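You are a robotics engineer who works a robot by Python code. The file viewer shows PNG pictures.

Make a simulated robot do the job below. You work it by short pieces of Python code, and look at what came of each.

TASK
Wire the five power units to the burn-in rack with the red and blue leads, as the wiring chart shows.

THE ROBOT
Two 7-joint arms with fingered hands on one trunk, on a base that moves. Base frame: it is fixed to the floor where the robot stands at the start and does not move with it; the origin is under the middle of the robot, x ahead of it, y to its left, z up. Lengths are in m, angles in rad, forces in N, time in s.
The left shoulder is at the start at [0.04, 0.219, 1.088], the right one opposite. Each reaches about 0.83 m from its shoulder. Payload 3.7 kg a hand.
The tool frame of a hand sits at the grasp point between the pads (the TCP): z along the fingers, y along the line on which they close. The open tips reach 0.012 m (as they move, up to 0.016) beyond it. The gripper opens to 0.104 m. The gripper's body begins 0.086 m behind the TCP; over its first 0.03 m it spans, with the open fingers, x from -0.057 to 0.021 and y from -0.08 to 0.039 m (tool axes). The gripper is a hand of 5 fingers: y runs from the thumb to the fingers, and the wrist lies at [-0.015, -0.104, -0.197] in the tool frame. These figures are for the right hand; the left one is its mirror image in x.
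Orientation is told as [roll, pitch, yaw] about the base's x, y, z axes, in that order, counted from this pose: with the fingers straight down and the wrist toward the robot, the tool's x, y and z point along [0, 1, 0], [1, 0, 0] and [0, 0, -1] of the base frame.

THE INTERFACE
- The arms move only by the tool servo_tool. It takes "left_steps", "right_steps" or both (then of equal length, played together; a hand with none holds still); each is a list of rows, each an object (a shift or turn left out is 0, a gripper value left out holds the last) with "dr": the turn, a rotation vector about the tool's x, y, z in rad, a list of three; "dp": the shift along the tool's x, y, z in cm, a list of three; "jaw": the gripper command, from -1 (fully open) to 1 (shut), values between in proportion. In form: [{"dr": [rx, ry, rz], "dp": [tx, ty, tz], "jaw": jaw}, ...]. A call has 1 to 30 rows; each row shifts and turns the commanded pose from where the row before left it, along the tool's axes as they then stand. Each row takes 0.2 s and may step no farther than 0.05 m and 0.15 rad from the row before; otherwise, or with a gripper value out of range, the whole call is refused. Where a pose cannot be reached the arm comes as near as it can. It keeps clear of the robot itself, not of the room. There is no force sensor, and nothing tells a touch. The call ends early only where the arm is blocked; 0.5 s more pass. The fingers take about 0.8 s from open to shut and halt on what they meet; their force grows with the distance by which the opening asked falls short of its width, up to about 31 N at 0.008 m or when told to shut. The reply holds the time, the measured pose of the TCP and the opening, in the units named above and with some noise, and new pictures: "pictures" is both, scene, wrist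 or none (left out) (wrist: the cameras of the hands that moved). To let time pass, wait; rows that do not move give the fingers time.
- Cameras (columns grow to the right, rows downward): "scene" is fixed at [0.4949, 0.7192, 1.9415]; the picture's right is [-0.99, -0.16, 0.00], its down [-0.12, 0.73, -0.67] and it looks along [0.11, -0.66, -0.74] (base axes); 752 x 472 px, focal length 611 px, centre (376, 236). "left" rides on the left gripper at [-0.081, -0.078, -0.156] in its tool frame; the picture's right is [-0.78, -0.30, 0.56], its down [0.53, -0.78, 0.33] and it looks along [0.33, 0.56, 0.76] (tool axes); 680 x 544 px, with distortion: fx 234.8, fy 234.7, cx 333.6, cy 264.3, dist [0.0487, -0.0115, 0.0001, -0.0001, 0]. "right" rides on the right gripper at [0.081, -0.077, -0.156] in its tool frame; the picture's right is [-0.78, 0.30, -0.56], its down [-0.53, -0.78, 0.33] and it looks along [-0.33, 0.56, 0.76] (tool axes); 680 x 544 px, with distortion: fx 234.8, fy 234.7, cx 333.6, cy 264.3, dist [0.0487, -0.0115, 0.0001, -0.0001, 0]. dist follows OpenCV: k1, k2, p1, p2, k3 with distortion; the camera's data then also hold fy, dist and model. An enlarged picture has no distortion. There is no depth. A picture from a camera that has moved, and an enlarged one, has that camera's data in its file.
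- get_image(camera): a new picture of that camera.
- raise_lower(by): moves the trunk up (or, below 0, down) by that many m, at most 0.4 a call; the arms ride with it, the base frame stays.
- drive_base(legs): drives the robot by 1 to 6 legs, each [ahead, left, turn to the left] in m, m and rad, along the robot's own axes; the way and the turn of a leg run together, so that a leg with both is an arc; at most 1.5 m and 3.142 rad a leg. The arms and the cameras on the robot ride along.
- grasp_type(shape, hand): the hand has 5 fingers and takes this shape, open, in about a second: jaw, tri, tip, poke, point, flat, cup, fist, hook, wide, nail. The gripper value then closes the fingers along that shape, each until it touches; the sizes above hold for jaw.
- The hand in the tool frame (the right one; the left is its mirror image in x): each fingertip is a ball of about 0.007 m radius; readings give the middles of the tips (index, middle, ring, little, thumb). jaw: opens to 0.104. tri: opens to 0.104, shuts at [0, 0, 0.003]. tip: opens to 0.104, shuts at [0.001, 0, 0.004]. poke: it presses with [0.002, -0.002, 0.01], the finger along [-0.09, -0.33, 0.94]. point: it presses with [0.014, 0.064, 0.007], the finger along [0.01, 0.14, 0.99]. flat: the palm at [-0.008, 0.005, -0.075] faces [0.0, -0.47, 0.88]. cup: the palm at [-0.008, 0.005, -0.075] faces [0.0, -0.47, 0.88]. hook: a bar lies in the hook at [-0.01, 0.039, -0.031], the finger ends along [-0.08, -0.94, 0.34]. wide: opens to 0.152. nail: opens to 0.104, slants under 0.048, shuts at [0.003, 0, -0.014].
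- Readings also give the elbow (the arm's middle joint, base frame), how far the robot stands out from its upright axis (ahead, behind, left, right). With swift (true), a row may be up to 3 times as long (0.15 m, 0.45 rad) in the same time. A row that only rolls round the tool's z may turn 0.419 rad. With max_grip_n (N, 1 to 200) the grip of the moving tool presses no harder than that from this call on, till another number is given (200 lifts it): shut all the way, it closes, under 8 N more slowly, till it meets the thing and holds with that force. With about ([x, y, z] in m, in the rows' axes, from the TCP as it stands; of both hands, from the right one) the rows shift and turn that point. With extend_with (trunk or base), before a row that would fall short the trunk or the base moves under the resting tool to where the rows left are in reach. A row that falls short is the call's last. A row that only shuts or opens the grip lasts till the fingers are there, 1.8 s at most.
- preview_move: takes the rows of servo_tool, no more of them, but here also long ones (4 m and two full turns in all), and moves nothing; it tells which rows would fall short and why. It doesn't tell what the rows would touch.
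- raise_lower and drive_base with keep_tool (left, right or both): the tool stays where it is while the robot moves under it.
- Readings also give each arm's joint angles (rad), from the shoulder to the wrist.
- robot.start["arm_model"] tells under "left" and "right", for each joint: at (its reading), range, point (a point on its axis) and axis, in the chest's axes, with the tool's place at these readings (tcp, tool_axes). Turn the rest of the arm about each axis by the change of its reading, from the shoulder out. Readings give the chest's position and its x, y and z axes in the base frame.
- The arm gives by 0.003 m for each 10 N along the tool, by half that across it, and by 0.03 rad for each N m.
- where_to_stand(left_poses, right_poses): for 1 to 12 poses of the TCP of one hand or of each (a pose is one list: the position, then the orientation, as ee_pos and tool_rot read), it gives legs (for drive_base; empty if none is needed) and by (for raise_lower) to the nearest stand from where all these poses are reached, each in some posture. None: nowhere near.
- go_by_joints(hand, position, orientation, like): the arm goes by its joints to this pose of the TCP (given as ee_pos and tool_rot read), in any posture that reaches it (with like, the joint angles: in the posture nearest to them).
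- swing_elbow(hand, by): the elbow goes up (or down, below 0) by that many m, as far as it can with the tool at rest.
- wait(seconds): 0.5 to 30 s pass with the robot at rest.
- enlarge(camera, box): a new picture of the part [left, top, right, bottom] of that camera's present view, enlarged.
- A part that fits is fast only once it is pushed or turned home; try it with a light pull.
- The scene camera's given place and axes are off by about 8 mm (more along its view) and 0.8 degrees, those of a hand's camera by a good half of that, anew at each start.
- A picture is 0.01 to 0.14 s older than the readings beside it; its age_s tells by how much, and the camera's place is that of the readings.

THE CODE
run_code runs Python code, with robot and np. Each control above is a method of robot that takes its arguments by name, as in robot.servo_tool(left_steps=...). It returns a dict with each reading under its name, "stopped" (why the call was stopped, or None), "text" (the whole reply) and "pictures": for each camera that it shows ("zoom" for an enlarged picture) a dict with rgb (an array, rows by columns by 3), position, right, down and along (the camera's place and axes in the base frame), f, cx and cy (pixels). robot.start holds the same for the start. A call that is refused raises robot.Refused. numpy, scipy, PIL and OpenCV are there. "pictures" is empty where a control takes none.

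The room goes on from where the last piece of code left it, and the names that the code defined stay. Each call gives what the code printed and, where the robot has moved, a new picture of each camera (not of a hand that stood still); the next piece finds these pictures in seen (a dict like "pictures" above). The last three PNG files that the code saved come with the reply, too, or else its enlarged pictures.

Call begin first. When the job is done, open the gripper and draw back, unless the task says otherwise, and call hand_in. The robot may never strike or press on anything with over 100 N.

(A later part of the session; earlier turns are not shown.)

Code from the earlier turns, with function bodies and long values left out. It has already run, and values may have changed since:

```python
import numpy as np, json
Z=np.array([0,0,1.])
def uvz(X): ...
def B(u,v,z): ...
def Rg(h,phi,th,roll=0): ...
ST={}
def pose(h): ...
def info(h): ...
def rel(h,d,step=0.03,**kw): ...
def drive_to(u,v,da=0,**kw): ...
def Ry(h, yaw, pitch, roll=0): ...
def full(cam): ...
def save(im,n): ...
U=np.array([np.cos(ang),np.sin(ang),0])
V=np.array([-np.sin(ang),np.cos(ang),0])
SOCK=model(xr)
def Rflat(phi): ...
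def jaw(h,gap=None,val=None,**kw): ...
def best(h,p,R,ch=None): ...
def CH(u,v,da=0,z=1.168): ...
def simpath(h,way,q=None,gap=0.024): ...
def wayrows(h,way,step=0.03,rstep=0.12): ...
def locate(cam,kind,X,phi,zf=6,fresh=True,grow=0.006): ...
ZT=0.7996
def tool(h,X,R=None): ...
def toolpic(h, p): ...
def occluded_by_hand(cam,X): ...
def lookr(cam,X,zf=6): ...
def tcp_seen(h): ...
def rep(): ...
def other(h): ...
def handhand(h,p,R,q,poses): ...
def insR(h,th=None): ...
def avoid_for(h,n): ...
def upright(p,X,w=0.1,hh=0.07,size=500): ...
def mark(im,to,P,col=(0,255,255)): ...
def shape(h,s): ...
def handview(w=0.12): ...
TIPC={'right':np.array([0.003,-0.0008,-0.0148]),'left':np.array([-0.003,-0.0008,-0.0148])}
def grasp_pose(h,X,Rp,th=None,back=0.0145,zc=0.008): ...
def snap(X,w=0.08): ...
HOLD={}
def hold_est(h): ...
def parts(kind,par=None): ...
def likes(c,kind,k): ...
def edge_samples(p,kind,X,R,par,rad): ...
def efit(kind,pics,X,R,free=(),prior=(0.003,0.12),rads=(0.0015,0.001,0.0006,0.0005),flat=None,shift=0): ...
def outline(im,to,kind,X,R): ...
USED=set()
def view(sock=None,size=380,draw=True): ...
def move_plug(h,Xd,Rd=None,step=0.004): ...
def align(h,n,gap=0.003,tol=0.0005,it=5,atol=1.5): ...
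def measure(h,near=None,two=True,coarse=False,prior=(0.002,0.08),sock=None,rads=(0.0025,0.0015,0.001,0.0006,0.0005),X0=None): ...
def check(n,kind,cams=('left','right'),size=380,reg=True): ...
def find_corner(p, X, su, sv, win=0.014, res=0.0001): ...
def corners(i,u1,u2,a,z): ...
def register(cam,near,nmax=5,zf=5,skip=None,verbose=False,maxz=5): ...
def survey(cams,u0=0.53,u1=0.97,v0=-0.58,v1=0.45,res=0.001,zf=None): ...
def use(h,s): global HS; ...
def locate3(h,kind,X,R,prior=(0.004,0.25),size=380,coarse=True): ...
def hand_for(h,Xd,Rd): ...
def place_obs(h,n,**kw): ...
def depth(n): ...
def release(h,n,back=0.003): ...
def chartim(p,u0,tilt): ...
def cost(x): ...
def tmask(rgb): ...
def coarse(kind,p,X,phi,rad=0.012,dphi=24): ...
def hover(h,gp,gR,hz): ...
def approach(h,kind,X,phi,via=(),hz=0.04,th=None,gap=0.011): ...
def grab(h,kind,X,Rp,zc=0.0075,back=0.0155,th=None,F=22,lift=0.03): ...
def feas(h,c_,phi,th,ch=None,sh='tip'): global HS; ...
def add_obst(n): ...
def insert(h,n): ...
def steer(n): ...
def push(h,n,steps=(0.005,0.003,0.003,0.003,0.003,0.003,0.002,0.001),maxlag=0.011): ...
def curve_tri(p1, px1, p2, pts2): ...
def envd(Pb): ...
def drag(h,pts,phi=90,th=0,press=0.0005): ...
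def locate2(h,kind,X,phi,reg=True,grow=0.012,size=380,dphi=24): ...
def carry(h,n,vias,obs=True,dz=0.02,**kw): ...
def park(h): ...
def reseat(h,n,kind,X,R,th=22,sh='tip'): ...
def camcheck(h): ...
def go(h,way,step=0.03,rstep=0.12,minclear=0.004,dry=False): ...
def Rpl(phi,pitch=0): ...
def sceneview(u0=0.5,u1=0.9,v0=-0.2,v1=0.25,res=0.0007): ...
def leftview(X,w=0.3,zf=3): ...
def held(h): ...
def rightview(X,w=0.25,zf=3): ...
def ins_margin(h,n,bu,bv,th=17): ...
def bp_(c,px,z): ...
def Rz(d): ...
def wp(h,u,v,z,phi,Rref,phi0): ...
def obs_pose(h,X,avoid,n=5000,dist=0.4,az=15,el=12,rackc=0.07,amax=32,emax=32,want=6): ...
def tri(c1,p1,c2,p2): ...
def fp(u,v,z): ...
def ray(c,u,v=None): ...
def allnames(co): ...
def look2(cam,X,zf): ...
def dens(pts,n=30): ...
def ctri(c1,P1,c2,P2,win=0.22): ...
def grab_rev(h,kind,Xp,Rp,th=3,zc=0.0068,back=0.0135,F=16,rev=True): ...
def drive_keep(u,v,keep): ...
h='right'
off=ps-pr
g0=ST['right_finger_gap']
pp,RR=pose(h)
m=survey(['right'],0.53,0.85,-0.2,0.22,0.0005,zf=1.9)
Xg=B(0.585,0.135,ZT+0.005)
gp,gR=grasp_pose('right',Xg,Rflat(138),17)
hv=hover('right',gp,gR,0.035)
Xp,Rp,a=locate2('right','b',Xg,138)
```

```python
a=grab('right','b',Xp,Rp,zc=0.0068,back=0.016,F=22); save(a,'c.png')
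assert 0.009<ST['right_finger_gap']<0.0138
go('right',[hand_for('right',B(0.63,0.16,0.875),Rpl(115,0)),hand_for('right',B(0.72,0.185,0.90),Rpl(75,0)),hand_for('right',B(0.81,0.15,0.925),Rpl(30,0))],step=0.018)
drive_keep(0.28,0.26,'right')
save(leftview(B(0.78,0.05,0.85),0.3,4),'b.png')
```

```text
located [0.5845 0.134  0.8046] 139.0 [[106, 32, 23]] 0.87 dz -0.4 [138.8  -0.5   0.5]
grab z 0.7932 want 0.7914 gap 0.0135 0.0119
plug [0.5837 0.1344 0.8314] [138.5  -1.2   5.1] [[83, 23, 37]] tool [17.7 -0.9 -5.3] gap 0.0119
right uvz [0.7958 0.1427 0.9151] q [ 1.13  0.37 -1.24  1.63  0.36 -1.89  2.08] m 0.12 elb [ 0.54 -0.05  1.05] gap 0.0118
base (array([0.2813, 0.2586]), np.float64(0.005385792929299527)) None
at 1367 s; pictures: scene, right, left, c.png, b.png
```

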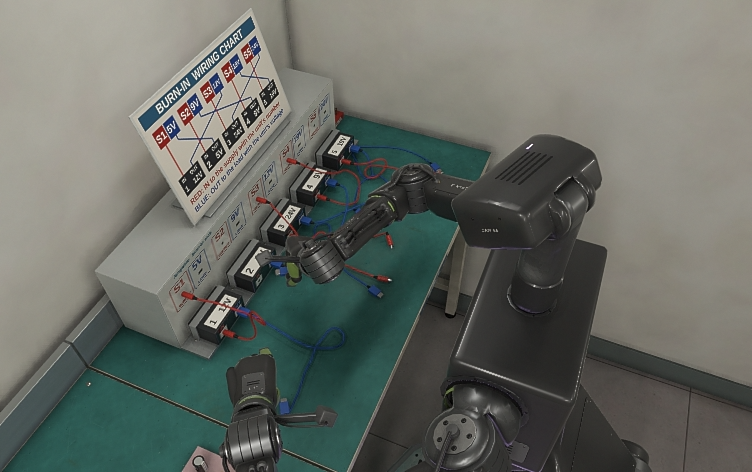

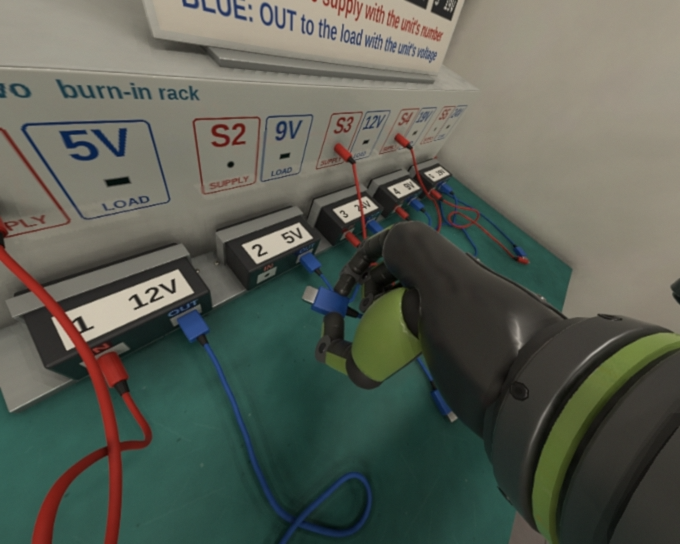

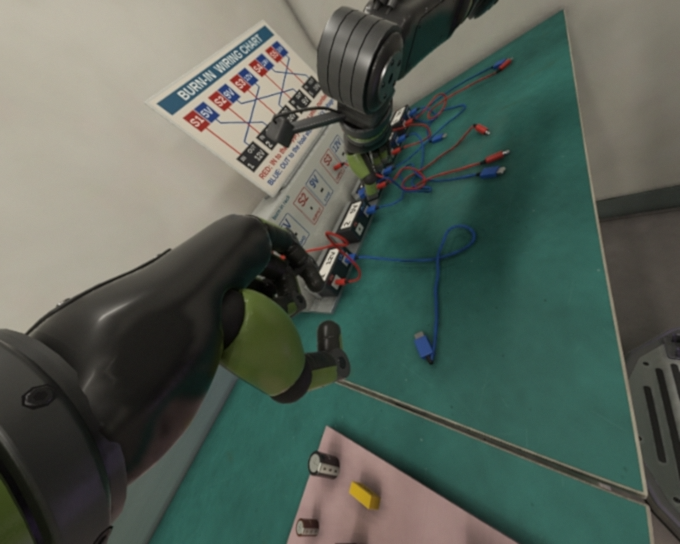

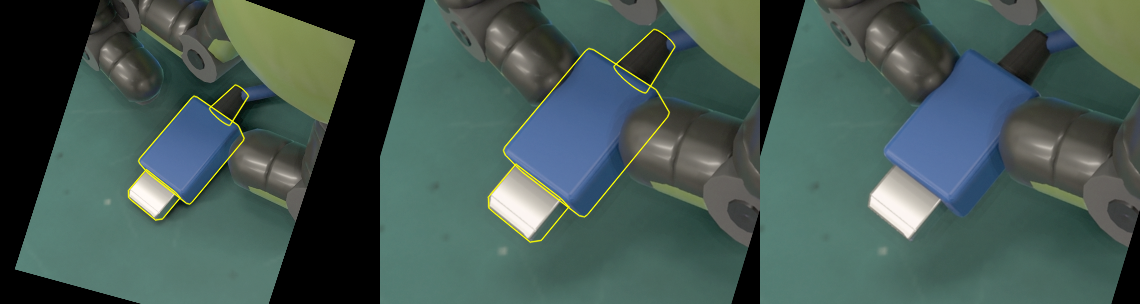

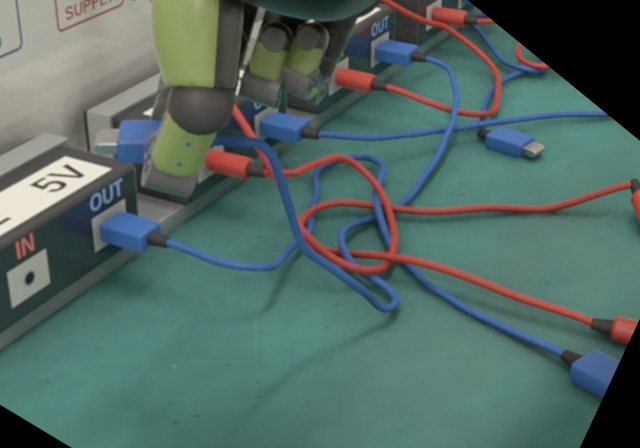

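```python
info('right')
carry('right','L2',[(0.86,0.11,0.94,12),(0.89,0.075,0.94,0)],dz=0.005,el=8,az=15)
```

```text
right uvz [0.7965 0.1411 0.9144] q [ 1.15  0.44 -1.34  1.88  0.44 -2.02  2.25] m -0.01 elb [ 0.59 -0.07  1.05] gap 0.0118
right uvz [0.8476 0.1056 0.9295] q [ 1.31  0.39 -1.42  1.58  0.61 -2.02  2.43] m -0.01 elb [ 0.62 -0.06  1.09] gap 0.0118
right uvz [0.8746 0.071  0.9309] q [ 1.36  0.35 -1.44  1.35  0.67 -2.01  2.48] m -0.01 elb [ 0.62 -0.05  1.1 ] gap 0.0118
894 12 {'env': 1066, 'hand': 79, 'obst': 1, 'margin': 1, 'ik': 1}
observer [0.8388 0.4989 1.0297] az 16 1.9
left uvz [0.9607 0.4064 0.9315] q [ 0.81  0.55 -0.78  1.04  2.42 -0.45 -0.43] m 0.44 elb [0.53 0.63 0.98] gap 0.0234
right uvz [0.9149 0.0681 0.9182] q [ 1.36  0.26 -1.44  1.1   0.63 -1.88  2.39] m 0.12 elb [ 0.63 -0.02  1.11] gap 0.0118
tip-sock [-23.    1.9   0.2] [-0.2  1.2 -2.7] [[73, 37, 44], [45, 33, 49]] tool [19.3 -1.4 -6.4] gap 0.0118
at 1375 s; pictures: scene, right, left, a.png
```

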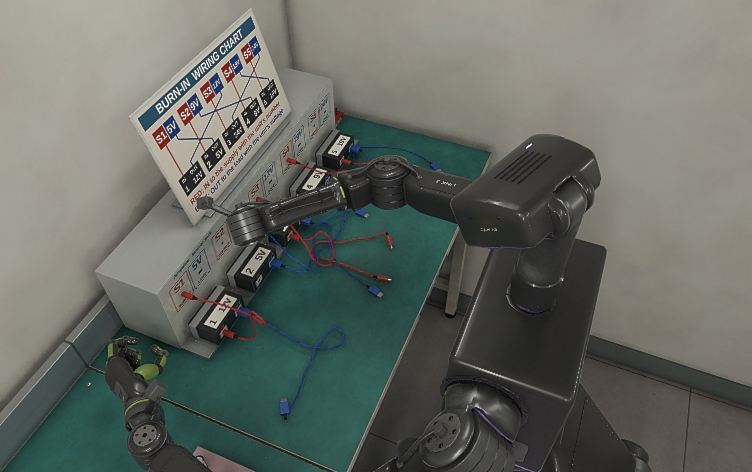

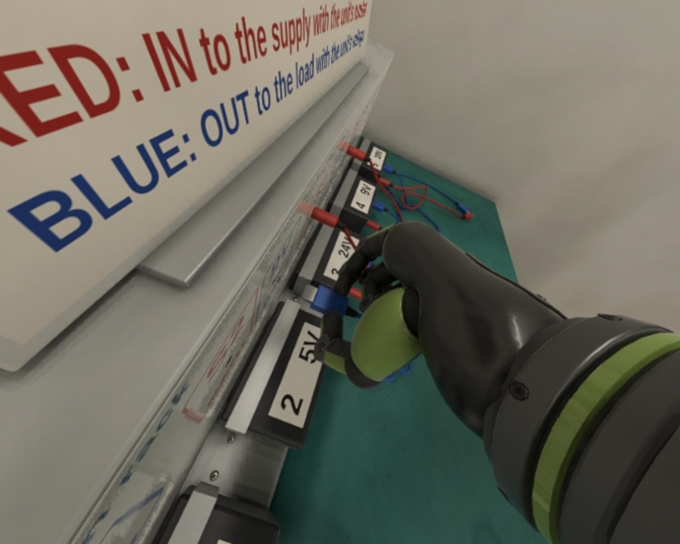

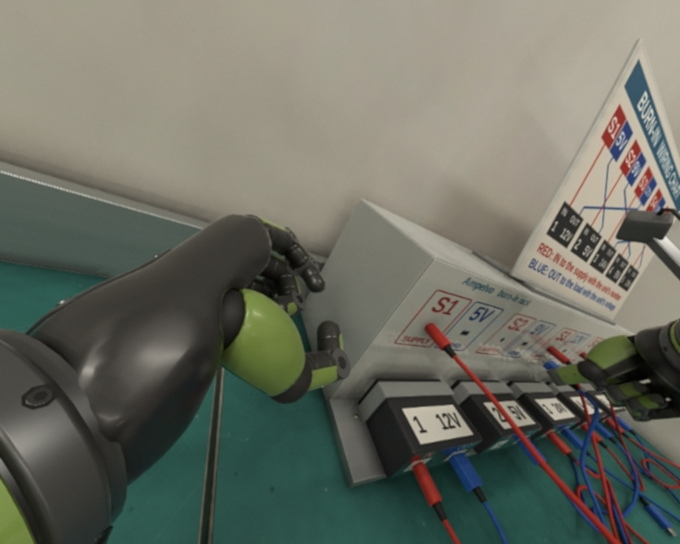

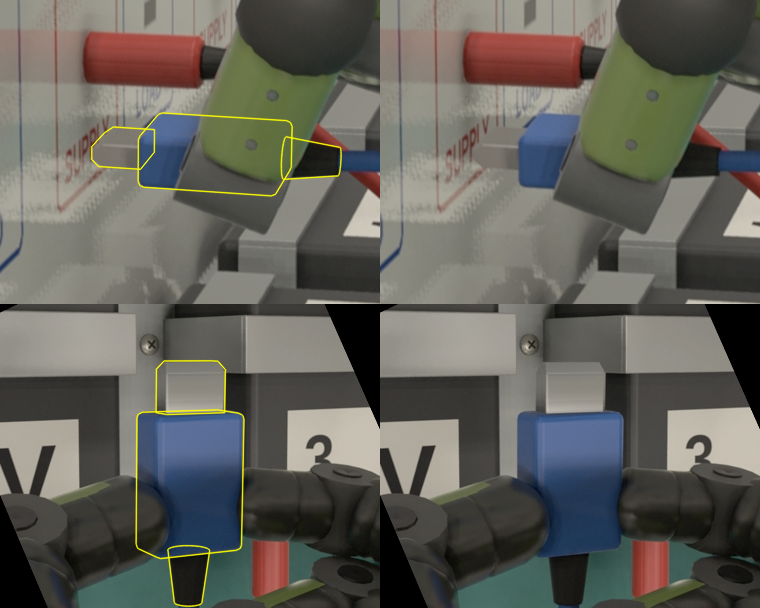

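```python
ok=insert('right','L2'); print(ok)
```

```text
tip-sock [-10.6   0.1  -0.3] [ 0.1  0.1 -0.2] [[77, 45, 44], [48, 23, 55]] tool [19.2 -1.4 -6.2] gap 0.0118
tip-sock [-2.9 -0.6  0.3] [-0.1  0.  -0. ] [[85, 43, 37], [50, 19, 55]] tool [19.2 -1.3 -6.1] gap 0.0118
tip-sock [-2.6 -0.4  0.2] [-0.   0.1 -0.1] [[84, 40, 37], [49, 18, 55]] tool [19.2 -1.3 -6. ] gap 0.0118
tip-sock [ 1.2 -0.  -0.1] [-0.   0.9 -0.1] [[78, 11, 33], [46, 27, 55]] tool [19.1 -1.2 -6.3] gap 0.0118
tip-sock [ 2.9  0.2 -0.1] [ 1.5 -0.5  0.2] [[71, 0, 31], [49, 12, 55]] tool [17.4 -1.4 -5.8] gap 0.0116
tip-sock [ 3.9 -0.1 -0.1] [-3.1  0.1  1.4] [[51, 0, 34], [48, 2, 51]] tool [16.1 -0.2 -6.1] gap 0.0111
tip-sock [ 5.1 -0.  -0.1] [ 0.7  0.5 -0.2] [[43, 0, 29], [50, 3, 54]] tool [15.2 -1.8 -6.9] gap 0.0104
tip-sock [ 6.3  0.1 -0.1] [ 2.4 -1.1  0.6] [[33, 0, 22], [49, 3, 53]] tool [14.2 -2.  -7.4] gap 0.0103
tip-sock [ 9.   0.  -0.2] [ 1.4 -1.9  0.6] [[32, 0, 21], [44, 3, 51]] tool [14.1 -1.6 -7.2] gap 0.0104
tip-sock [9.1 0.1 0. ] [ 2.  -0.7  0.2] [[36, 1, 19], [42, 9, 53]] tool [14.9 -1.8 -7.8] gap 0.0103
tip-sock [ 9.1 -0.  -0.2] [ 1.7 -0.6  0.2] [[37, 0, 15], [43, 8, 53]] tool [14.1 -1.5 -8. ] gap 0.0104
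home; lag 8.4
inserted True
check L2 front-face [-0.   0.4  0.1] [-0.   0.8  1.2] [[150, 7, 51], [129, 4, 48]]
True
at 1388 s; pictures: scene, right, a.png, b.png
```

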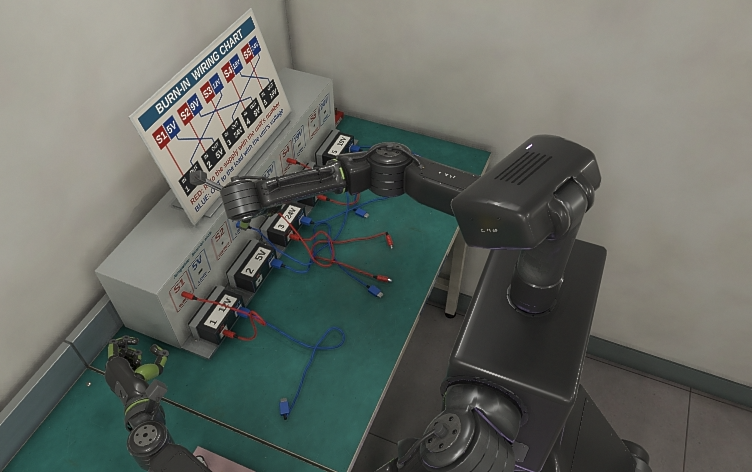

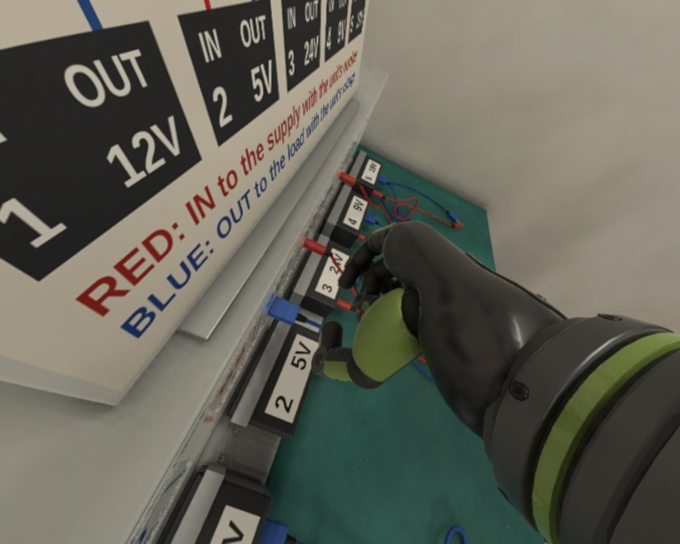

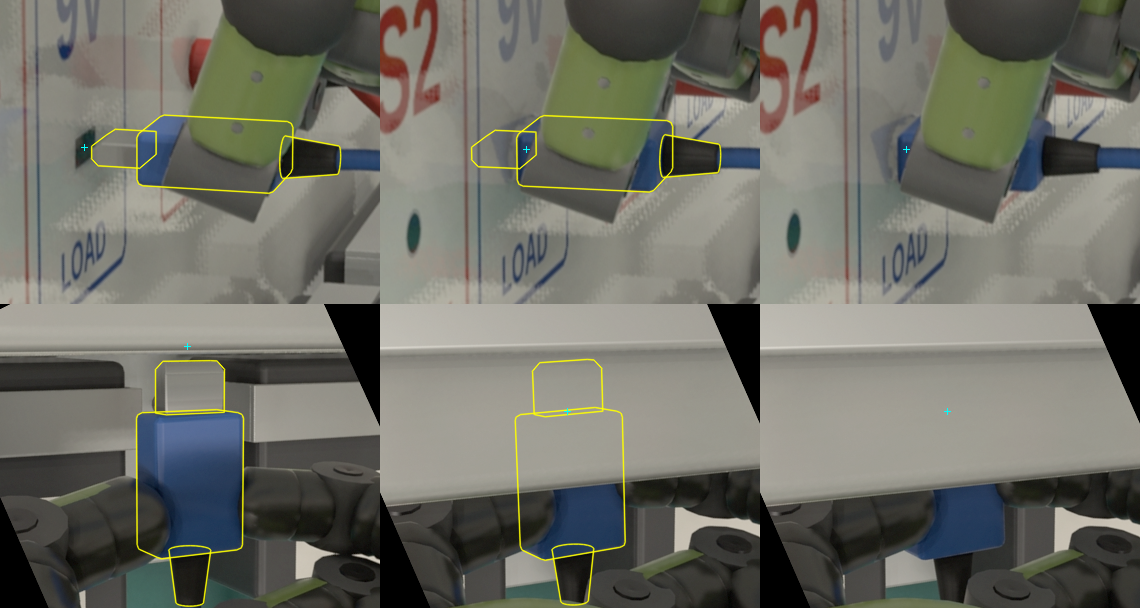

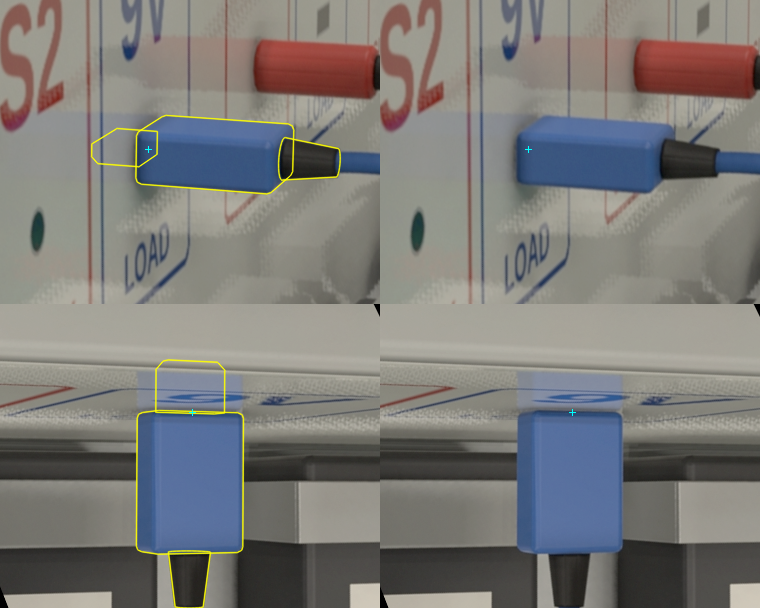

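```python
p,R=pose('left')
go('left',[(p-U*0.06+V*0.04+Z*0.06,R),(B(0.70,0.42,1.0),Ry('left',-55,20))])
p,R=pose('right'); print(uvz(p))
go('right',[(B(0.87,0.06,1.0),Rg('right',25,17)),(B(0.78,-0.02,1.02),Rg('right',70,10)),(B(0.70,-0.12,0.99),Ry('right',25,5))])
m=survey(['right'],0.53,0.90,-0.25,0.25,0.0005,zf=1.9); save(m,'a.png')
save(leftview(B(0.79,0.02,0.85),0.32,3.5),'b.png')
```

```text
left uvz [0.6964 0.4185 0.9995] q [ 1.14  1.29 -1.15  2.23  1.53 -0.65 -0.07] m 0.28 elb [0.42 0.78 1.13] gap 0.0234
[0.9166 0.0692 0.9726]
right uvz [ 0.7013 -0.1203  0.9886] q [ 1.31  1.65 -1.3   2.02  1.64 -0.85 -0.07] m 0.49 elb [ 0.32 -0.28  1.17] gap 0.0288
at 1397 s; pictures: scene, right, left, a.png, b.png
```

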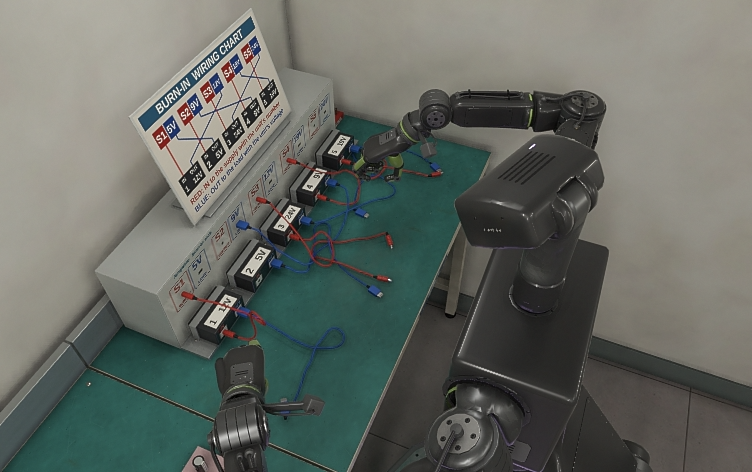

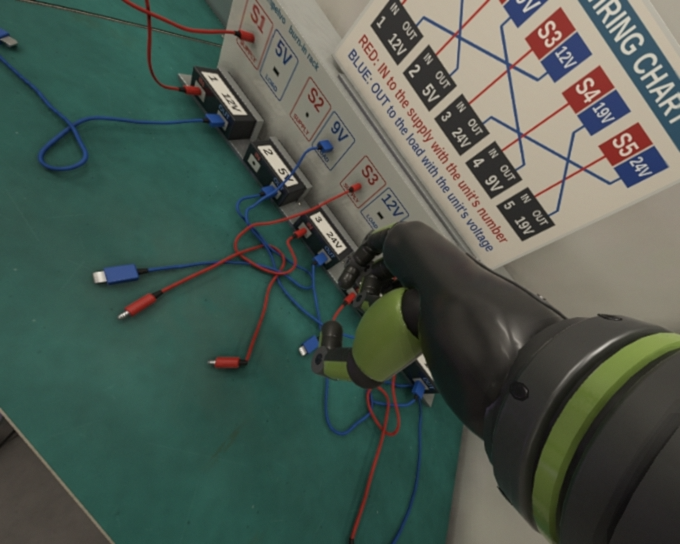

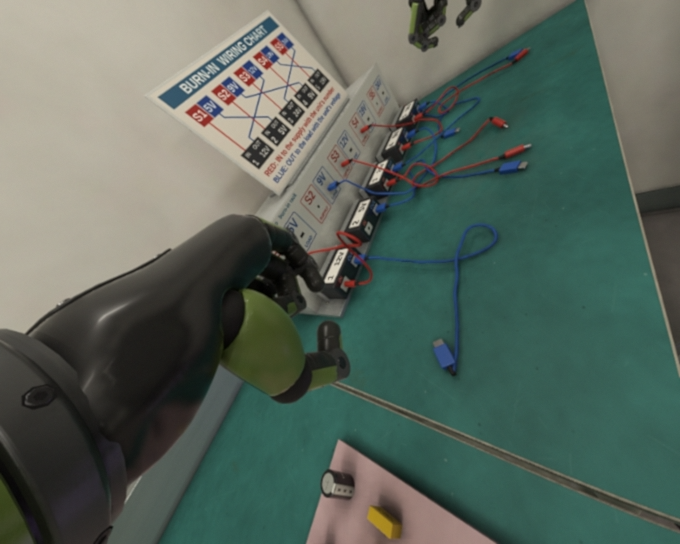

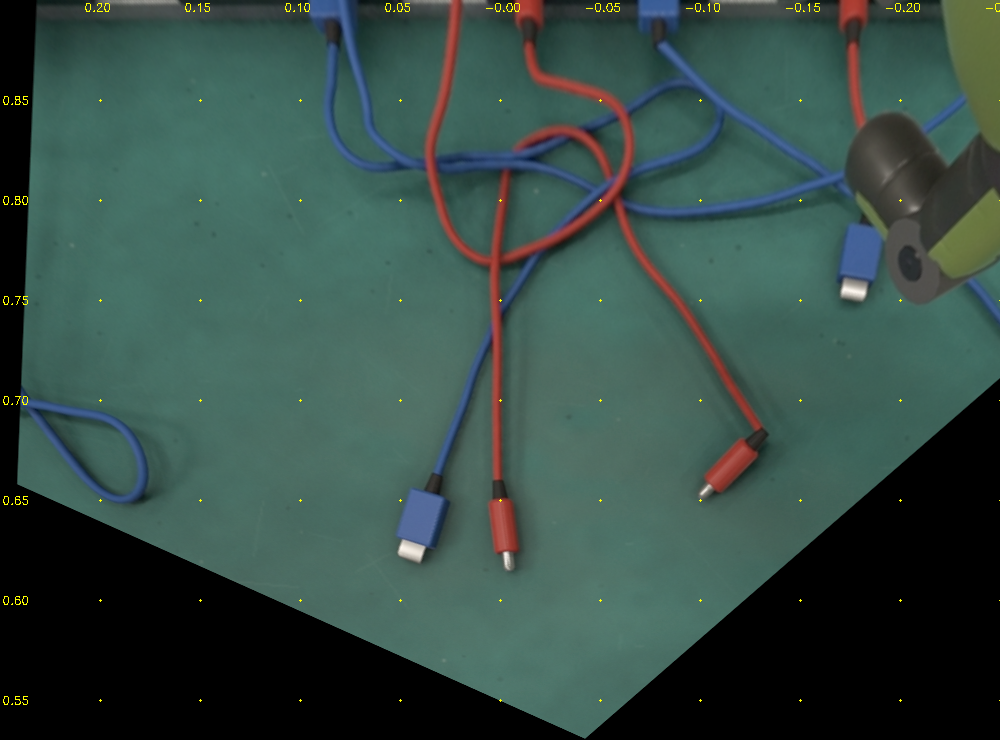

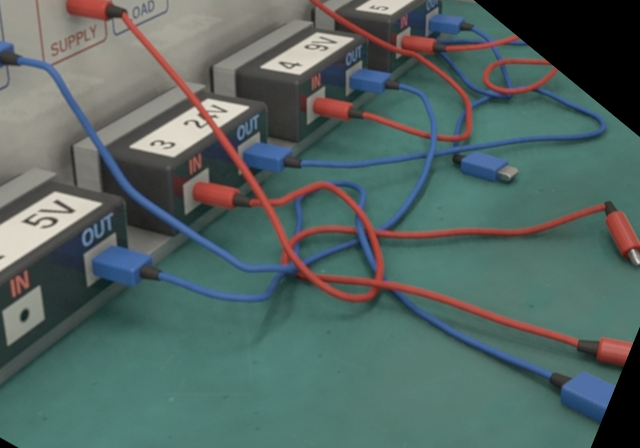

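```python
go('left',[(B(0.70,0.25,0.96),Ry('left',-55,25))])
go('right',[(B(0.78,-0.17,0.95),Ry('right',5,0))])
Xc=B(0.815,-0.025,0.83)
cl=look2('left',Xc,6); cr=look2('right',Xc,4.5)
save(cl['rgb'],'a.png'); save(cr['rgb'],'b.png')
print(uvz(np.array(cl['position'])),uvz(np.array(cr['position'])))
```

```text
left uvz [0.6996 0.2496 0.96  ] q [ 1.02  0.75 -1.22  2.21  0.73 -0.79  0.55] m 0.30 elb [0.53 0.68 1.04] gap 0.0234
right uvz [ 0.7804 -0.1698  0.9492] q [ 1.26  1.4  -1.28  1.73  1.34 -0.93  0.3 ] m 0.78 elb [ 0.39 -0.27  1.16] gap 0.0288
[0.5594 0.3081 1.0607] [ 0.694  -0.0965  1.1085]
at 1402 s; pictures: scene, right, left, a.png, b.png
```

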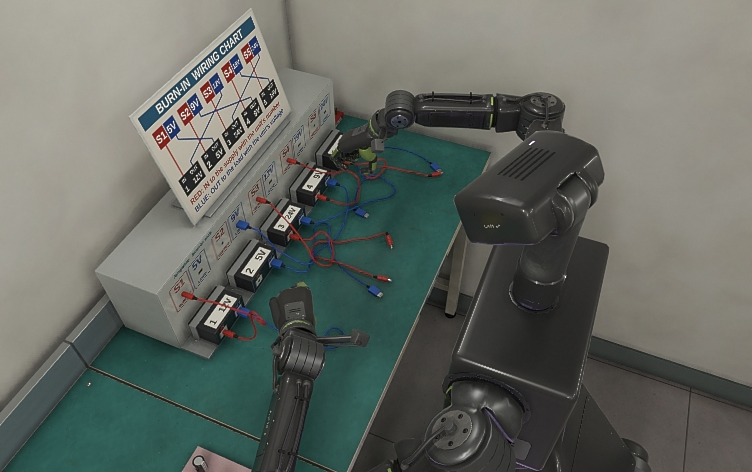

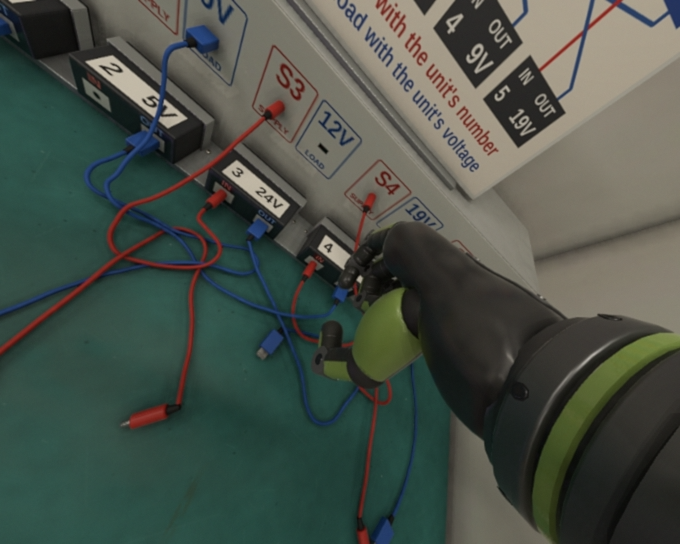

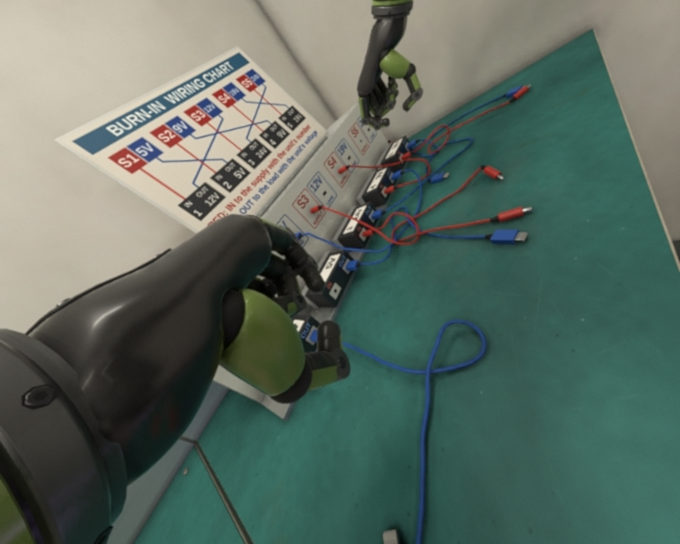

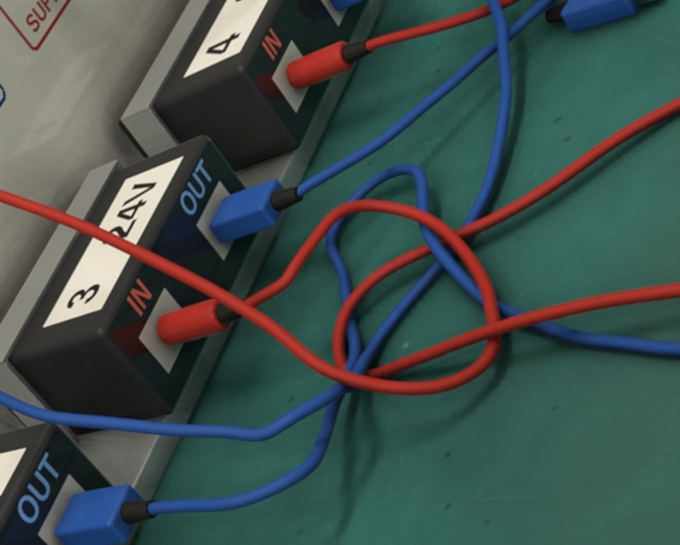

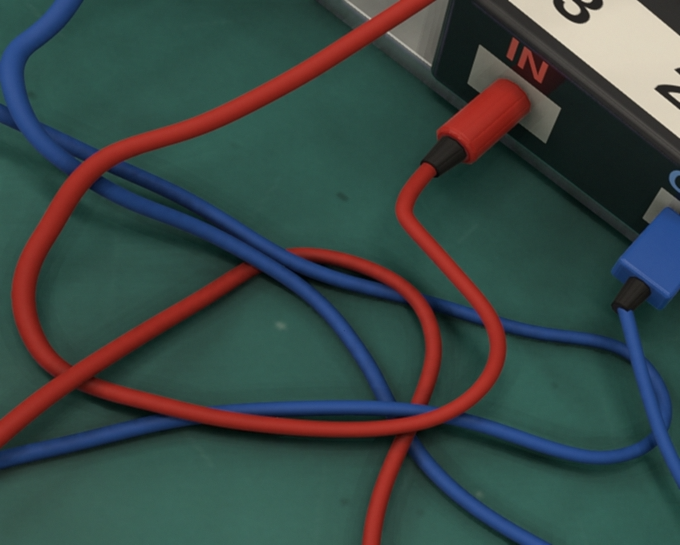

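```python
print('RC U'); ctri(cl,[(385,372),(345,365),(339,335),(352,300),(380,273),(420,252),(470,230)],cr,[(215,283),(250,268),(295,252),(345,260),(400,285),(428,320),(433,360),(420,400),(400,445)],win=0.3)
print('RB'); ctri(cl,[(250,302),(285,280),(315,235),(350,208),(400,210),(450,235),(485,285),(495,340),(460,378),(400,387),(335,372),(280,330)],cr,[(428,172),(403,205),(440,260),(490,320),(495,370),(450,410),(380,430),(280,425),(170,407),(80,385),(30,340),(25,270),(70,190),(120,152),(200,125),(330,60)],win=0.18)
print('BB1'); ctri(cl,[(345,385),(357,350),(348,300),(333,250),(350,200)],cr,[(200,212),(260,243),(330,275),(410,297),(500,325),(600,342),(640,360)],win=0.35)
print('BC'); ctri(cl,[(340,392),(365,360),(400,315),(440,270),(475,225)],cr,[(130,197),(220,238),(290,280),(345,330),(385,395),(420,455),(470,500)],win=0.35)
```

```text
RC U
[ 0.807 -0.003  0.803] 0.9
[ 0.822 -0.008  0.805] 0.0
[ 0.819 -0.012  0.815] 0.0
[ 0.832 -0.045  0.804] 0.0
[ 0.823 -0.053  0.805] 0.0
[ 0.809 -0.058  0.805] 0.0
[ 0.795 -0.063  0.806] 3.5
RB
[ 0.851 -0.023  0.829] 0.1
[ 0.841 -0.033  0.828] 0.0
[ 0.833 -0.05   0.83 ] 0.1
[ 0.826 -0.064  0.827] 0.1
[ 0.811 -0.066  0.819] 0.0
[ 0.789 -0.047  0.816] 0.0
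[ 0.768 -0.013  0.819] 1.4
[ 0.768 -0.003  0.806] 1.5
[0.773 0.012 0.807] 0.0
[0.786 0.021 0.816] 0.1
[0.801 0.023 0.829] 0.1
[0.815 0.015 0.843] 0.0
BB1
[ 0.832 -0.014  0.792] 0.0
[ 0.825 -0.019  0.802] 2.3
[ 0.827 -0.033  0.812] 1.6
[ 0.839 -0.061  0.815] 0.0
[ 0.827 -0.063  0.832] 3.3
BC
[0.814 0.011 0.81 ] 0.0
[ 0.821 -0.017  0.798] 0.1
[ 0.816 -0.039  0.796] 0.1
[ 0.806 -0.058  0.796] 0.0
[ 0.801 -0.082  0.794] 0.0
at 1402 s; pictures: none, as the robot has not moved
```

```python
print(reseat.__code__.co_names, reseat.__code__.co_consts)
h='right'; jaw(h,0.022)
go('left',[(B(0.72,0.36,1.0),Ry('left',-55,25))])
R=Rg(h,0,17); c_=SOCK['S3']-U*0.017+Z*0.0008
p=c_-R@TIPC[h]
go(h,[(B(0.82,-0.08,1.0),Rg(h,30,17)),(p-U*0.03+Z*0.05,R),(p-U*0.008+Z*0.028,R)])
full(h); register(h,SOCK['S3']); ps,Rs=tcp_seen(h); pr,Rr=pose(h); off=ps-pr; print(off)
save(look2('left',SOCK['S3']-U*0.02,6)['rgb'],'a.png')
```

```text
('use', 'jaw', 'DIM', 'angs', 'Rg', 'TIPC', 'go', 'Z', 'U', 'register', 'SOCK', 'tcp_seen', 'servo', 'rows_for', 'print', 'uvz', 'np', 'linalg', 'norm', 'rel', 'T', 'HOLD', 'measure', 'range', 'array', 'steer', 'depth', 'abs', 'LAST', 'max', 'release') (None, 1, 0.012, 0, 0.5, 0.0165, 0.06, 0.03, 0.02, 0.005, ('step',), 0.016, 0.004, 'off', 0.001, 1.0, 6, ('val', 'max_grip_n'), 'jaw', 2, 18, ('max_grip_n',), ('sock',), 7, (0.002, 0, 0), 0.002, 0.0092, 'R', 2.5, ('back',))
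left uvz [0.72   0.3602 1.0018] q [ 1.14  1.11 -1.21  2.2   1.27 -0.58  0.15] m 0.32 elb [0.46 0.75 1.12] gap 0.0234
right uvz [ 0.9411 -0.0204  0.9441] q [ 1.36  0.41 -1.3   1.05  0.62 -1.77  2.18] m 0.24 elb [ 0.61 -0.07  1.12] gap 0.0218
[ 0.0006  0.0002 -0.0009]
at 1409 s; pictures: scene, right, left, a.png
```

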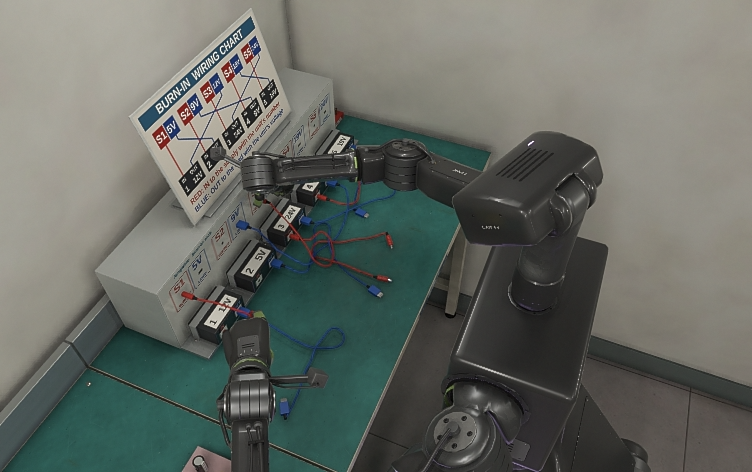

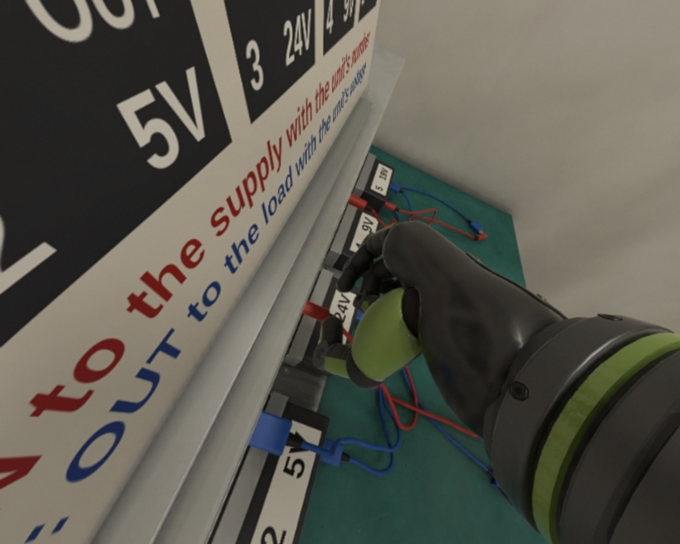

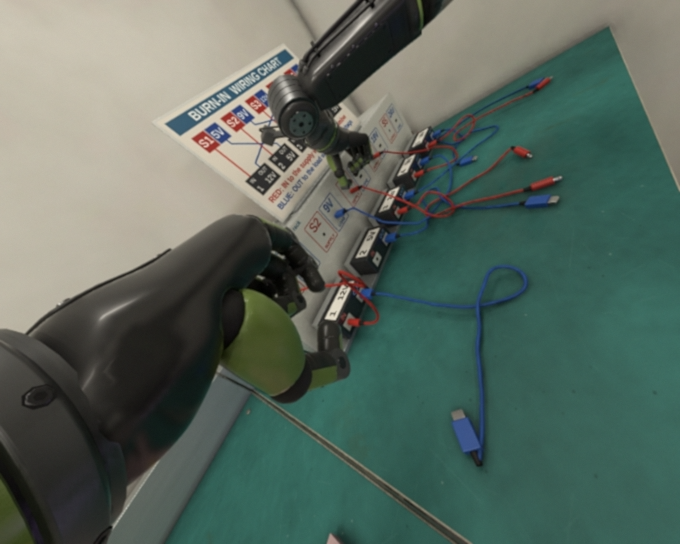

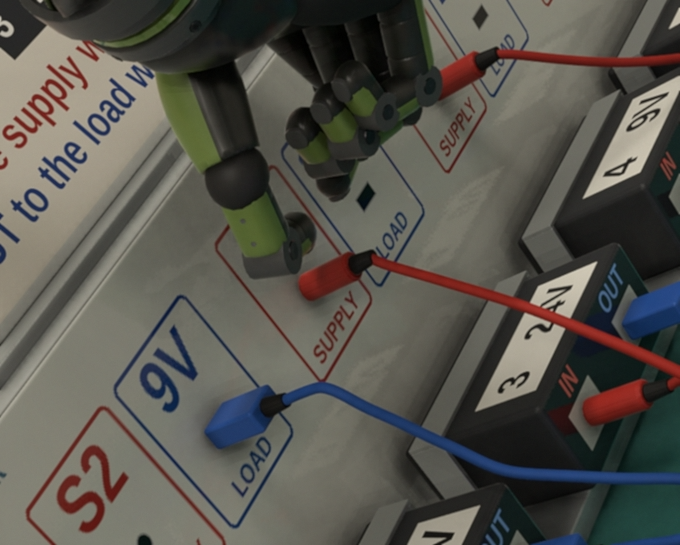

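```python
p=c_-R@TIPC[h]-off-U*0.0005
go(h,[(p+Z*0.012-U*0.001,R),(p,R)],step=0.005,minclear=-1)
jaw(h,val=1,max_grip_n=6); g0=ST['right_finger_gap']; jaw(h,val=1,max_grip_n=22); print(g0,ST['right_finger_gap'])
pp,RR=pose(h); HOLD[h]=('r',RR.T@(SOCK['S3']-off-pp),RR.T@Rflat(0))
save(look2('left',SOCK['S3']-U*0.02,6)['rgb'],'a.png')
for i in range(4):
    rel(h,[-0.005,0,0],step=0.0025); print(uvz(pose(h)[0]).round(4),ST['right_finger_gap'])
rel(h,[-0.012,0,0],step=0.004)
save(look2('left',SOCK['S3']-U*0.03,6)['rgb'],'b.png')
measure(h,prior=(0.002,0.1))
```

```text
right uvz [ 0.9478 -0.0169  0.9158] q [ 1.33  0.37 -1.31  0.96  0.59 -1.71  2.18] m 0.30 elb [ 0.62 -0.06  1.11] gap 0.0218
0.0076 0.005
[ 0.9462 -0.0174  0.9176] 0.0045
[ 0.9393 -0.0197  0.916 ] 0.0042
[ 0.9321 -0.0185  0.9156] 0.0043
[ 0.9282 -0.0188  0.9166] 0.0043
plug [ 0.9329 -0.0198  0.9287] [-2.8  0.5 -0.1] [[0, 10, 23], [20, 0, 26]] tool [20.   0.6 -7.3] gap 0.0043
at 1419 s; pictures: scene, right, a.png, b.png
```

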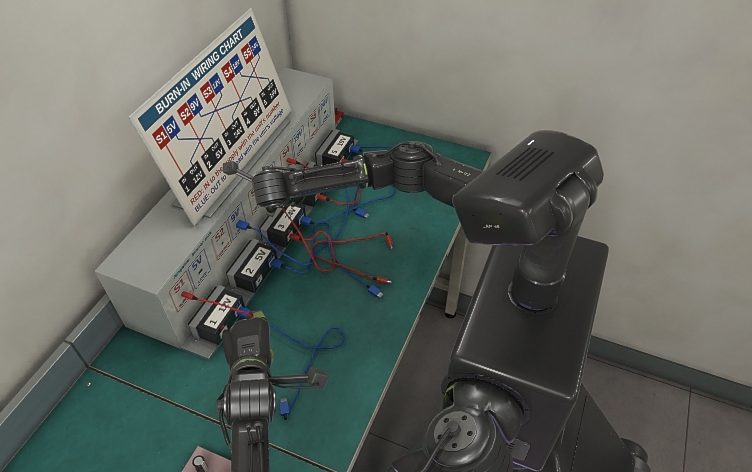

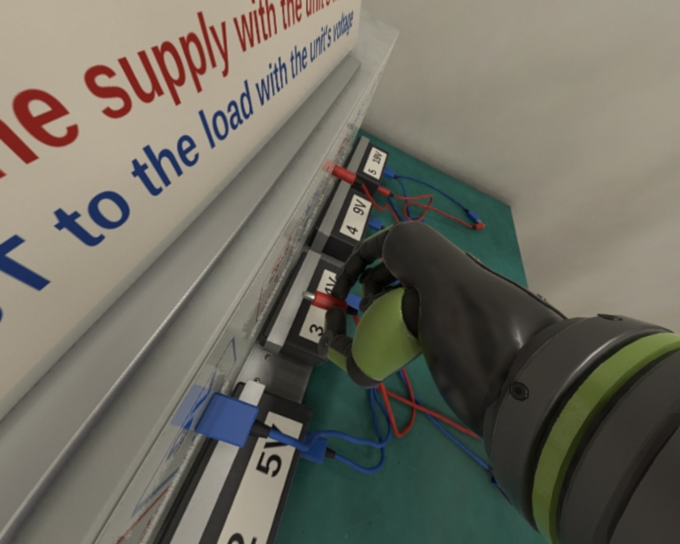

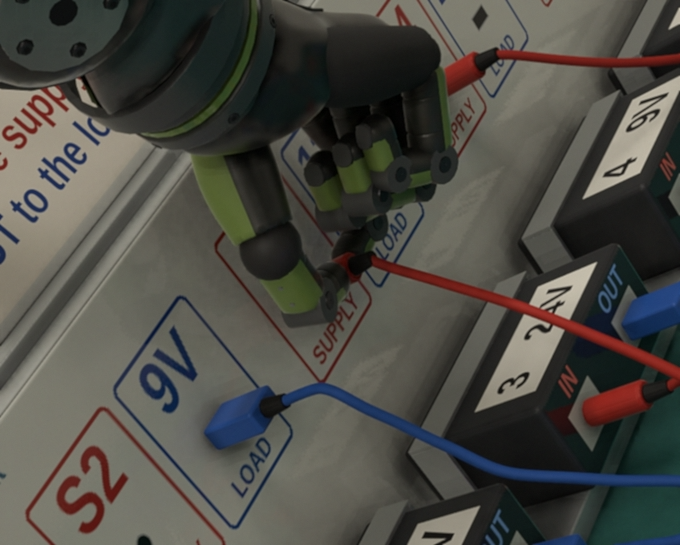

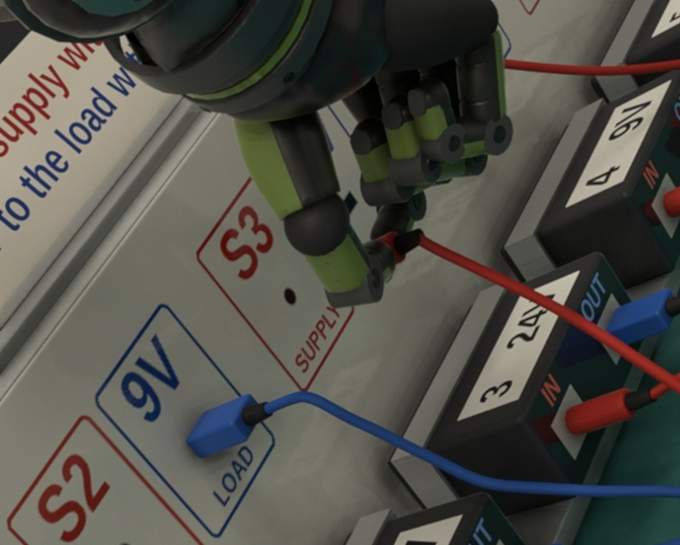

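```python
USED.discard('S3')
HOLD[h]=('r',np.array([0.0195,0.0,-0.008]),HOLD[h][2])
go(h,[hand_for(h,B(0.87,-0.01,0.95),Rpl(15,0)),hand_for(h,B(0.78,0.04,0.96),Rpl(60,0))],step=0.02)
drive_keep(0.23,0.26,'right')
go('left',[(B(0.66,0.42,1.0),Ry('left',-55,20))])
go(h,[hand_for(h,B(0.67,0.12,0.90),Rpl(100,0)),hand_for(h,B(0.595,0.155,0.84),Rpl(112,0)),hand_for(h,B(0.59,0.157,0.82),Rpl(112,0))],step=0.015)
save(leftview(B(0.72,0.04,0.82),0.32,3.5),'b.png')
```

```text
right uvz [0.7718 0.0247 0.9474] q [ 1.26  1.1  -1.34  2.14  0.78 -1.32  1.67] m 0.37 elb [ 0.48 -0.23  1.13] gap 0.0047
base (array([0.2323, 0.2647]), np.float64(0.003385792929299525)) None
left uvz [0.6598 0.4192 1.0003] q [ 1.19  1.26 -1.21  2.18  1.58 -0.64 -0.13] m 0.34 elb [0.37 0.78 1.14] gap 0.0234
right uvz [0.5957 0.1424 0.8056] q [ 0.93  1.05 -1.52  2.19  0.62 -0.74  1.07] m 0.32 elb [ 0.41 -0.22  1.07] gap 0.0045
at 1429 s; pictures: scene, right, left, b.png
```

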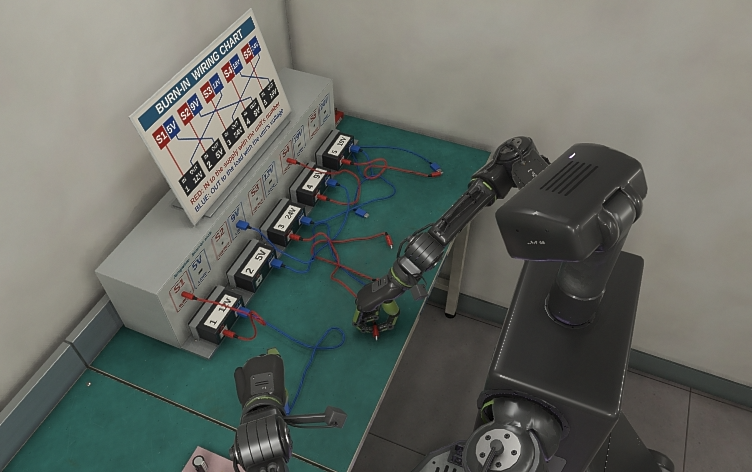

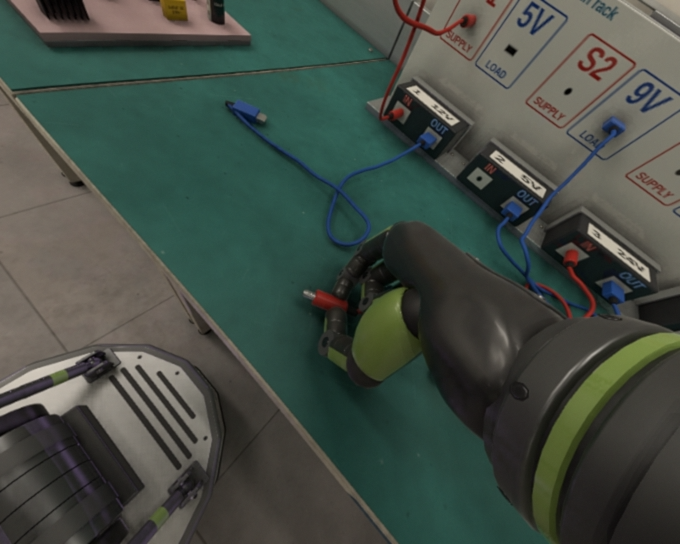

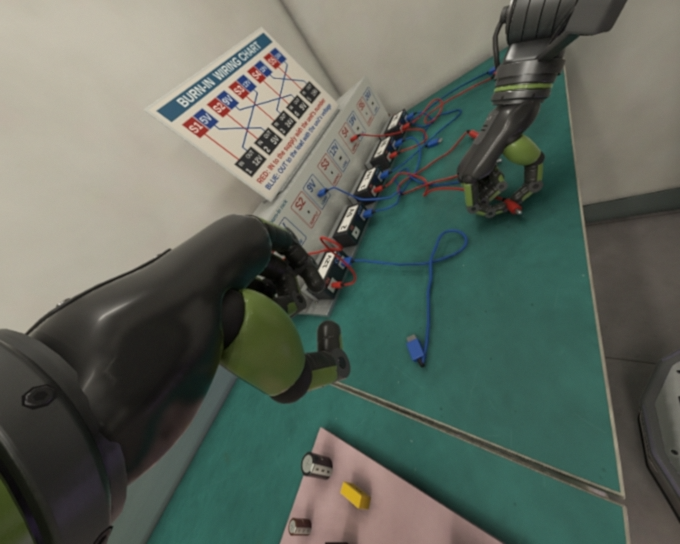

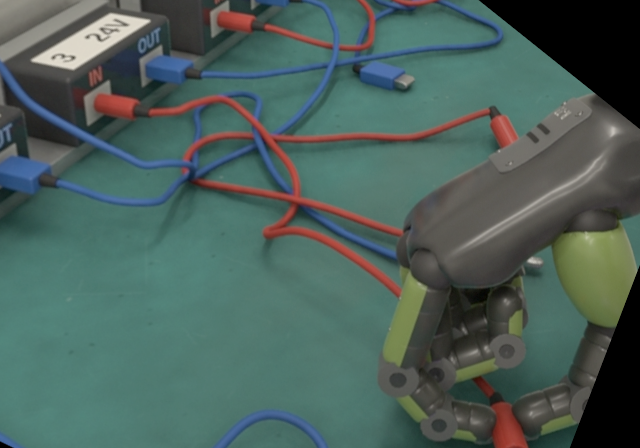

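```python
go(h,[hand_for(h,B(0.59,0.157,0.8095),Rpl(112,0))],step=0.005,minclear=-1)
jaw(h,0.022); HOLD.pop(h)
rel(h,[0,0,0.025],step=0.01); rel(h,[0,0,0.05])
go('right',[(B(0.66,-0.08,0.98),Ry('right',35,8))])
m=survey(['right'],0.53,0.88,-0.2,0.25,0.0005,zf=1.9); save(m,'a.png')
```

```text
right uvz [0.597  0.143  0.7963] q [ 0.91  1.05 -1.52  2.17  0.59 -0.71  1.07] m 0.34 elb [ 0.41 -0.22  1.06] gap 0.0045
right uvz [ 0.6609 -0.08    0.9802] q [ 1.29  1.57 -1.32  2.01  1.74 -0.77 -0.25] m 0.51 elb [ 0.29 -0.27  1.17] gap 0.0235
at 1435 s; pictures: scene, right, a.png
```

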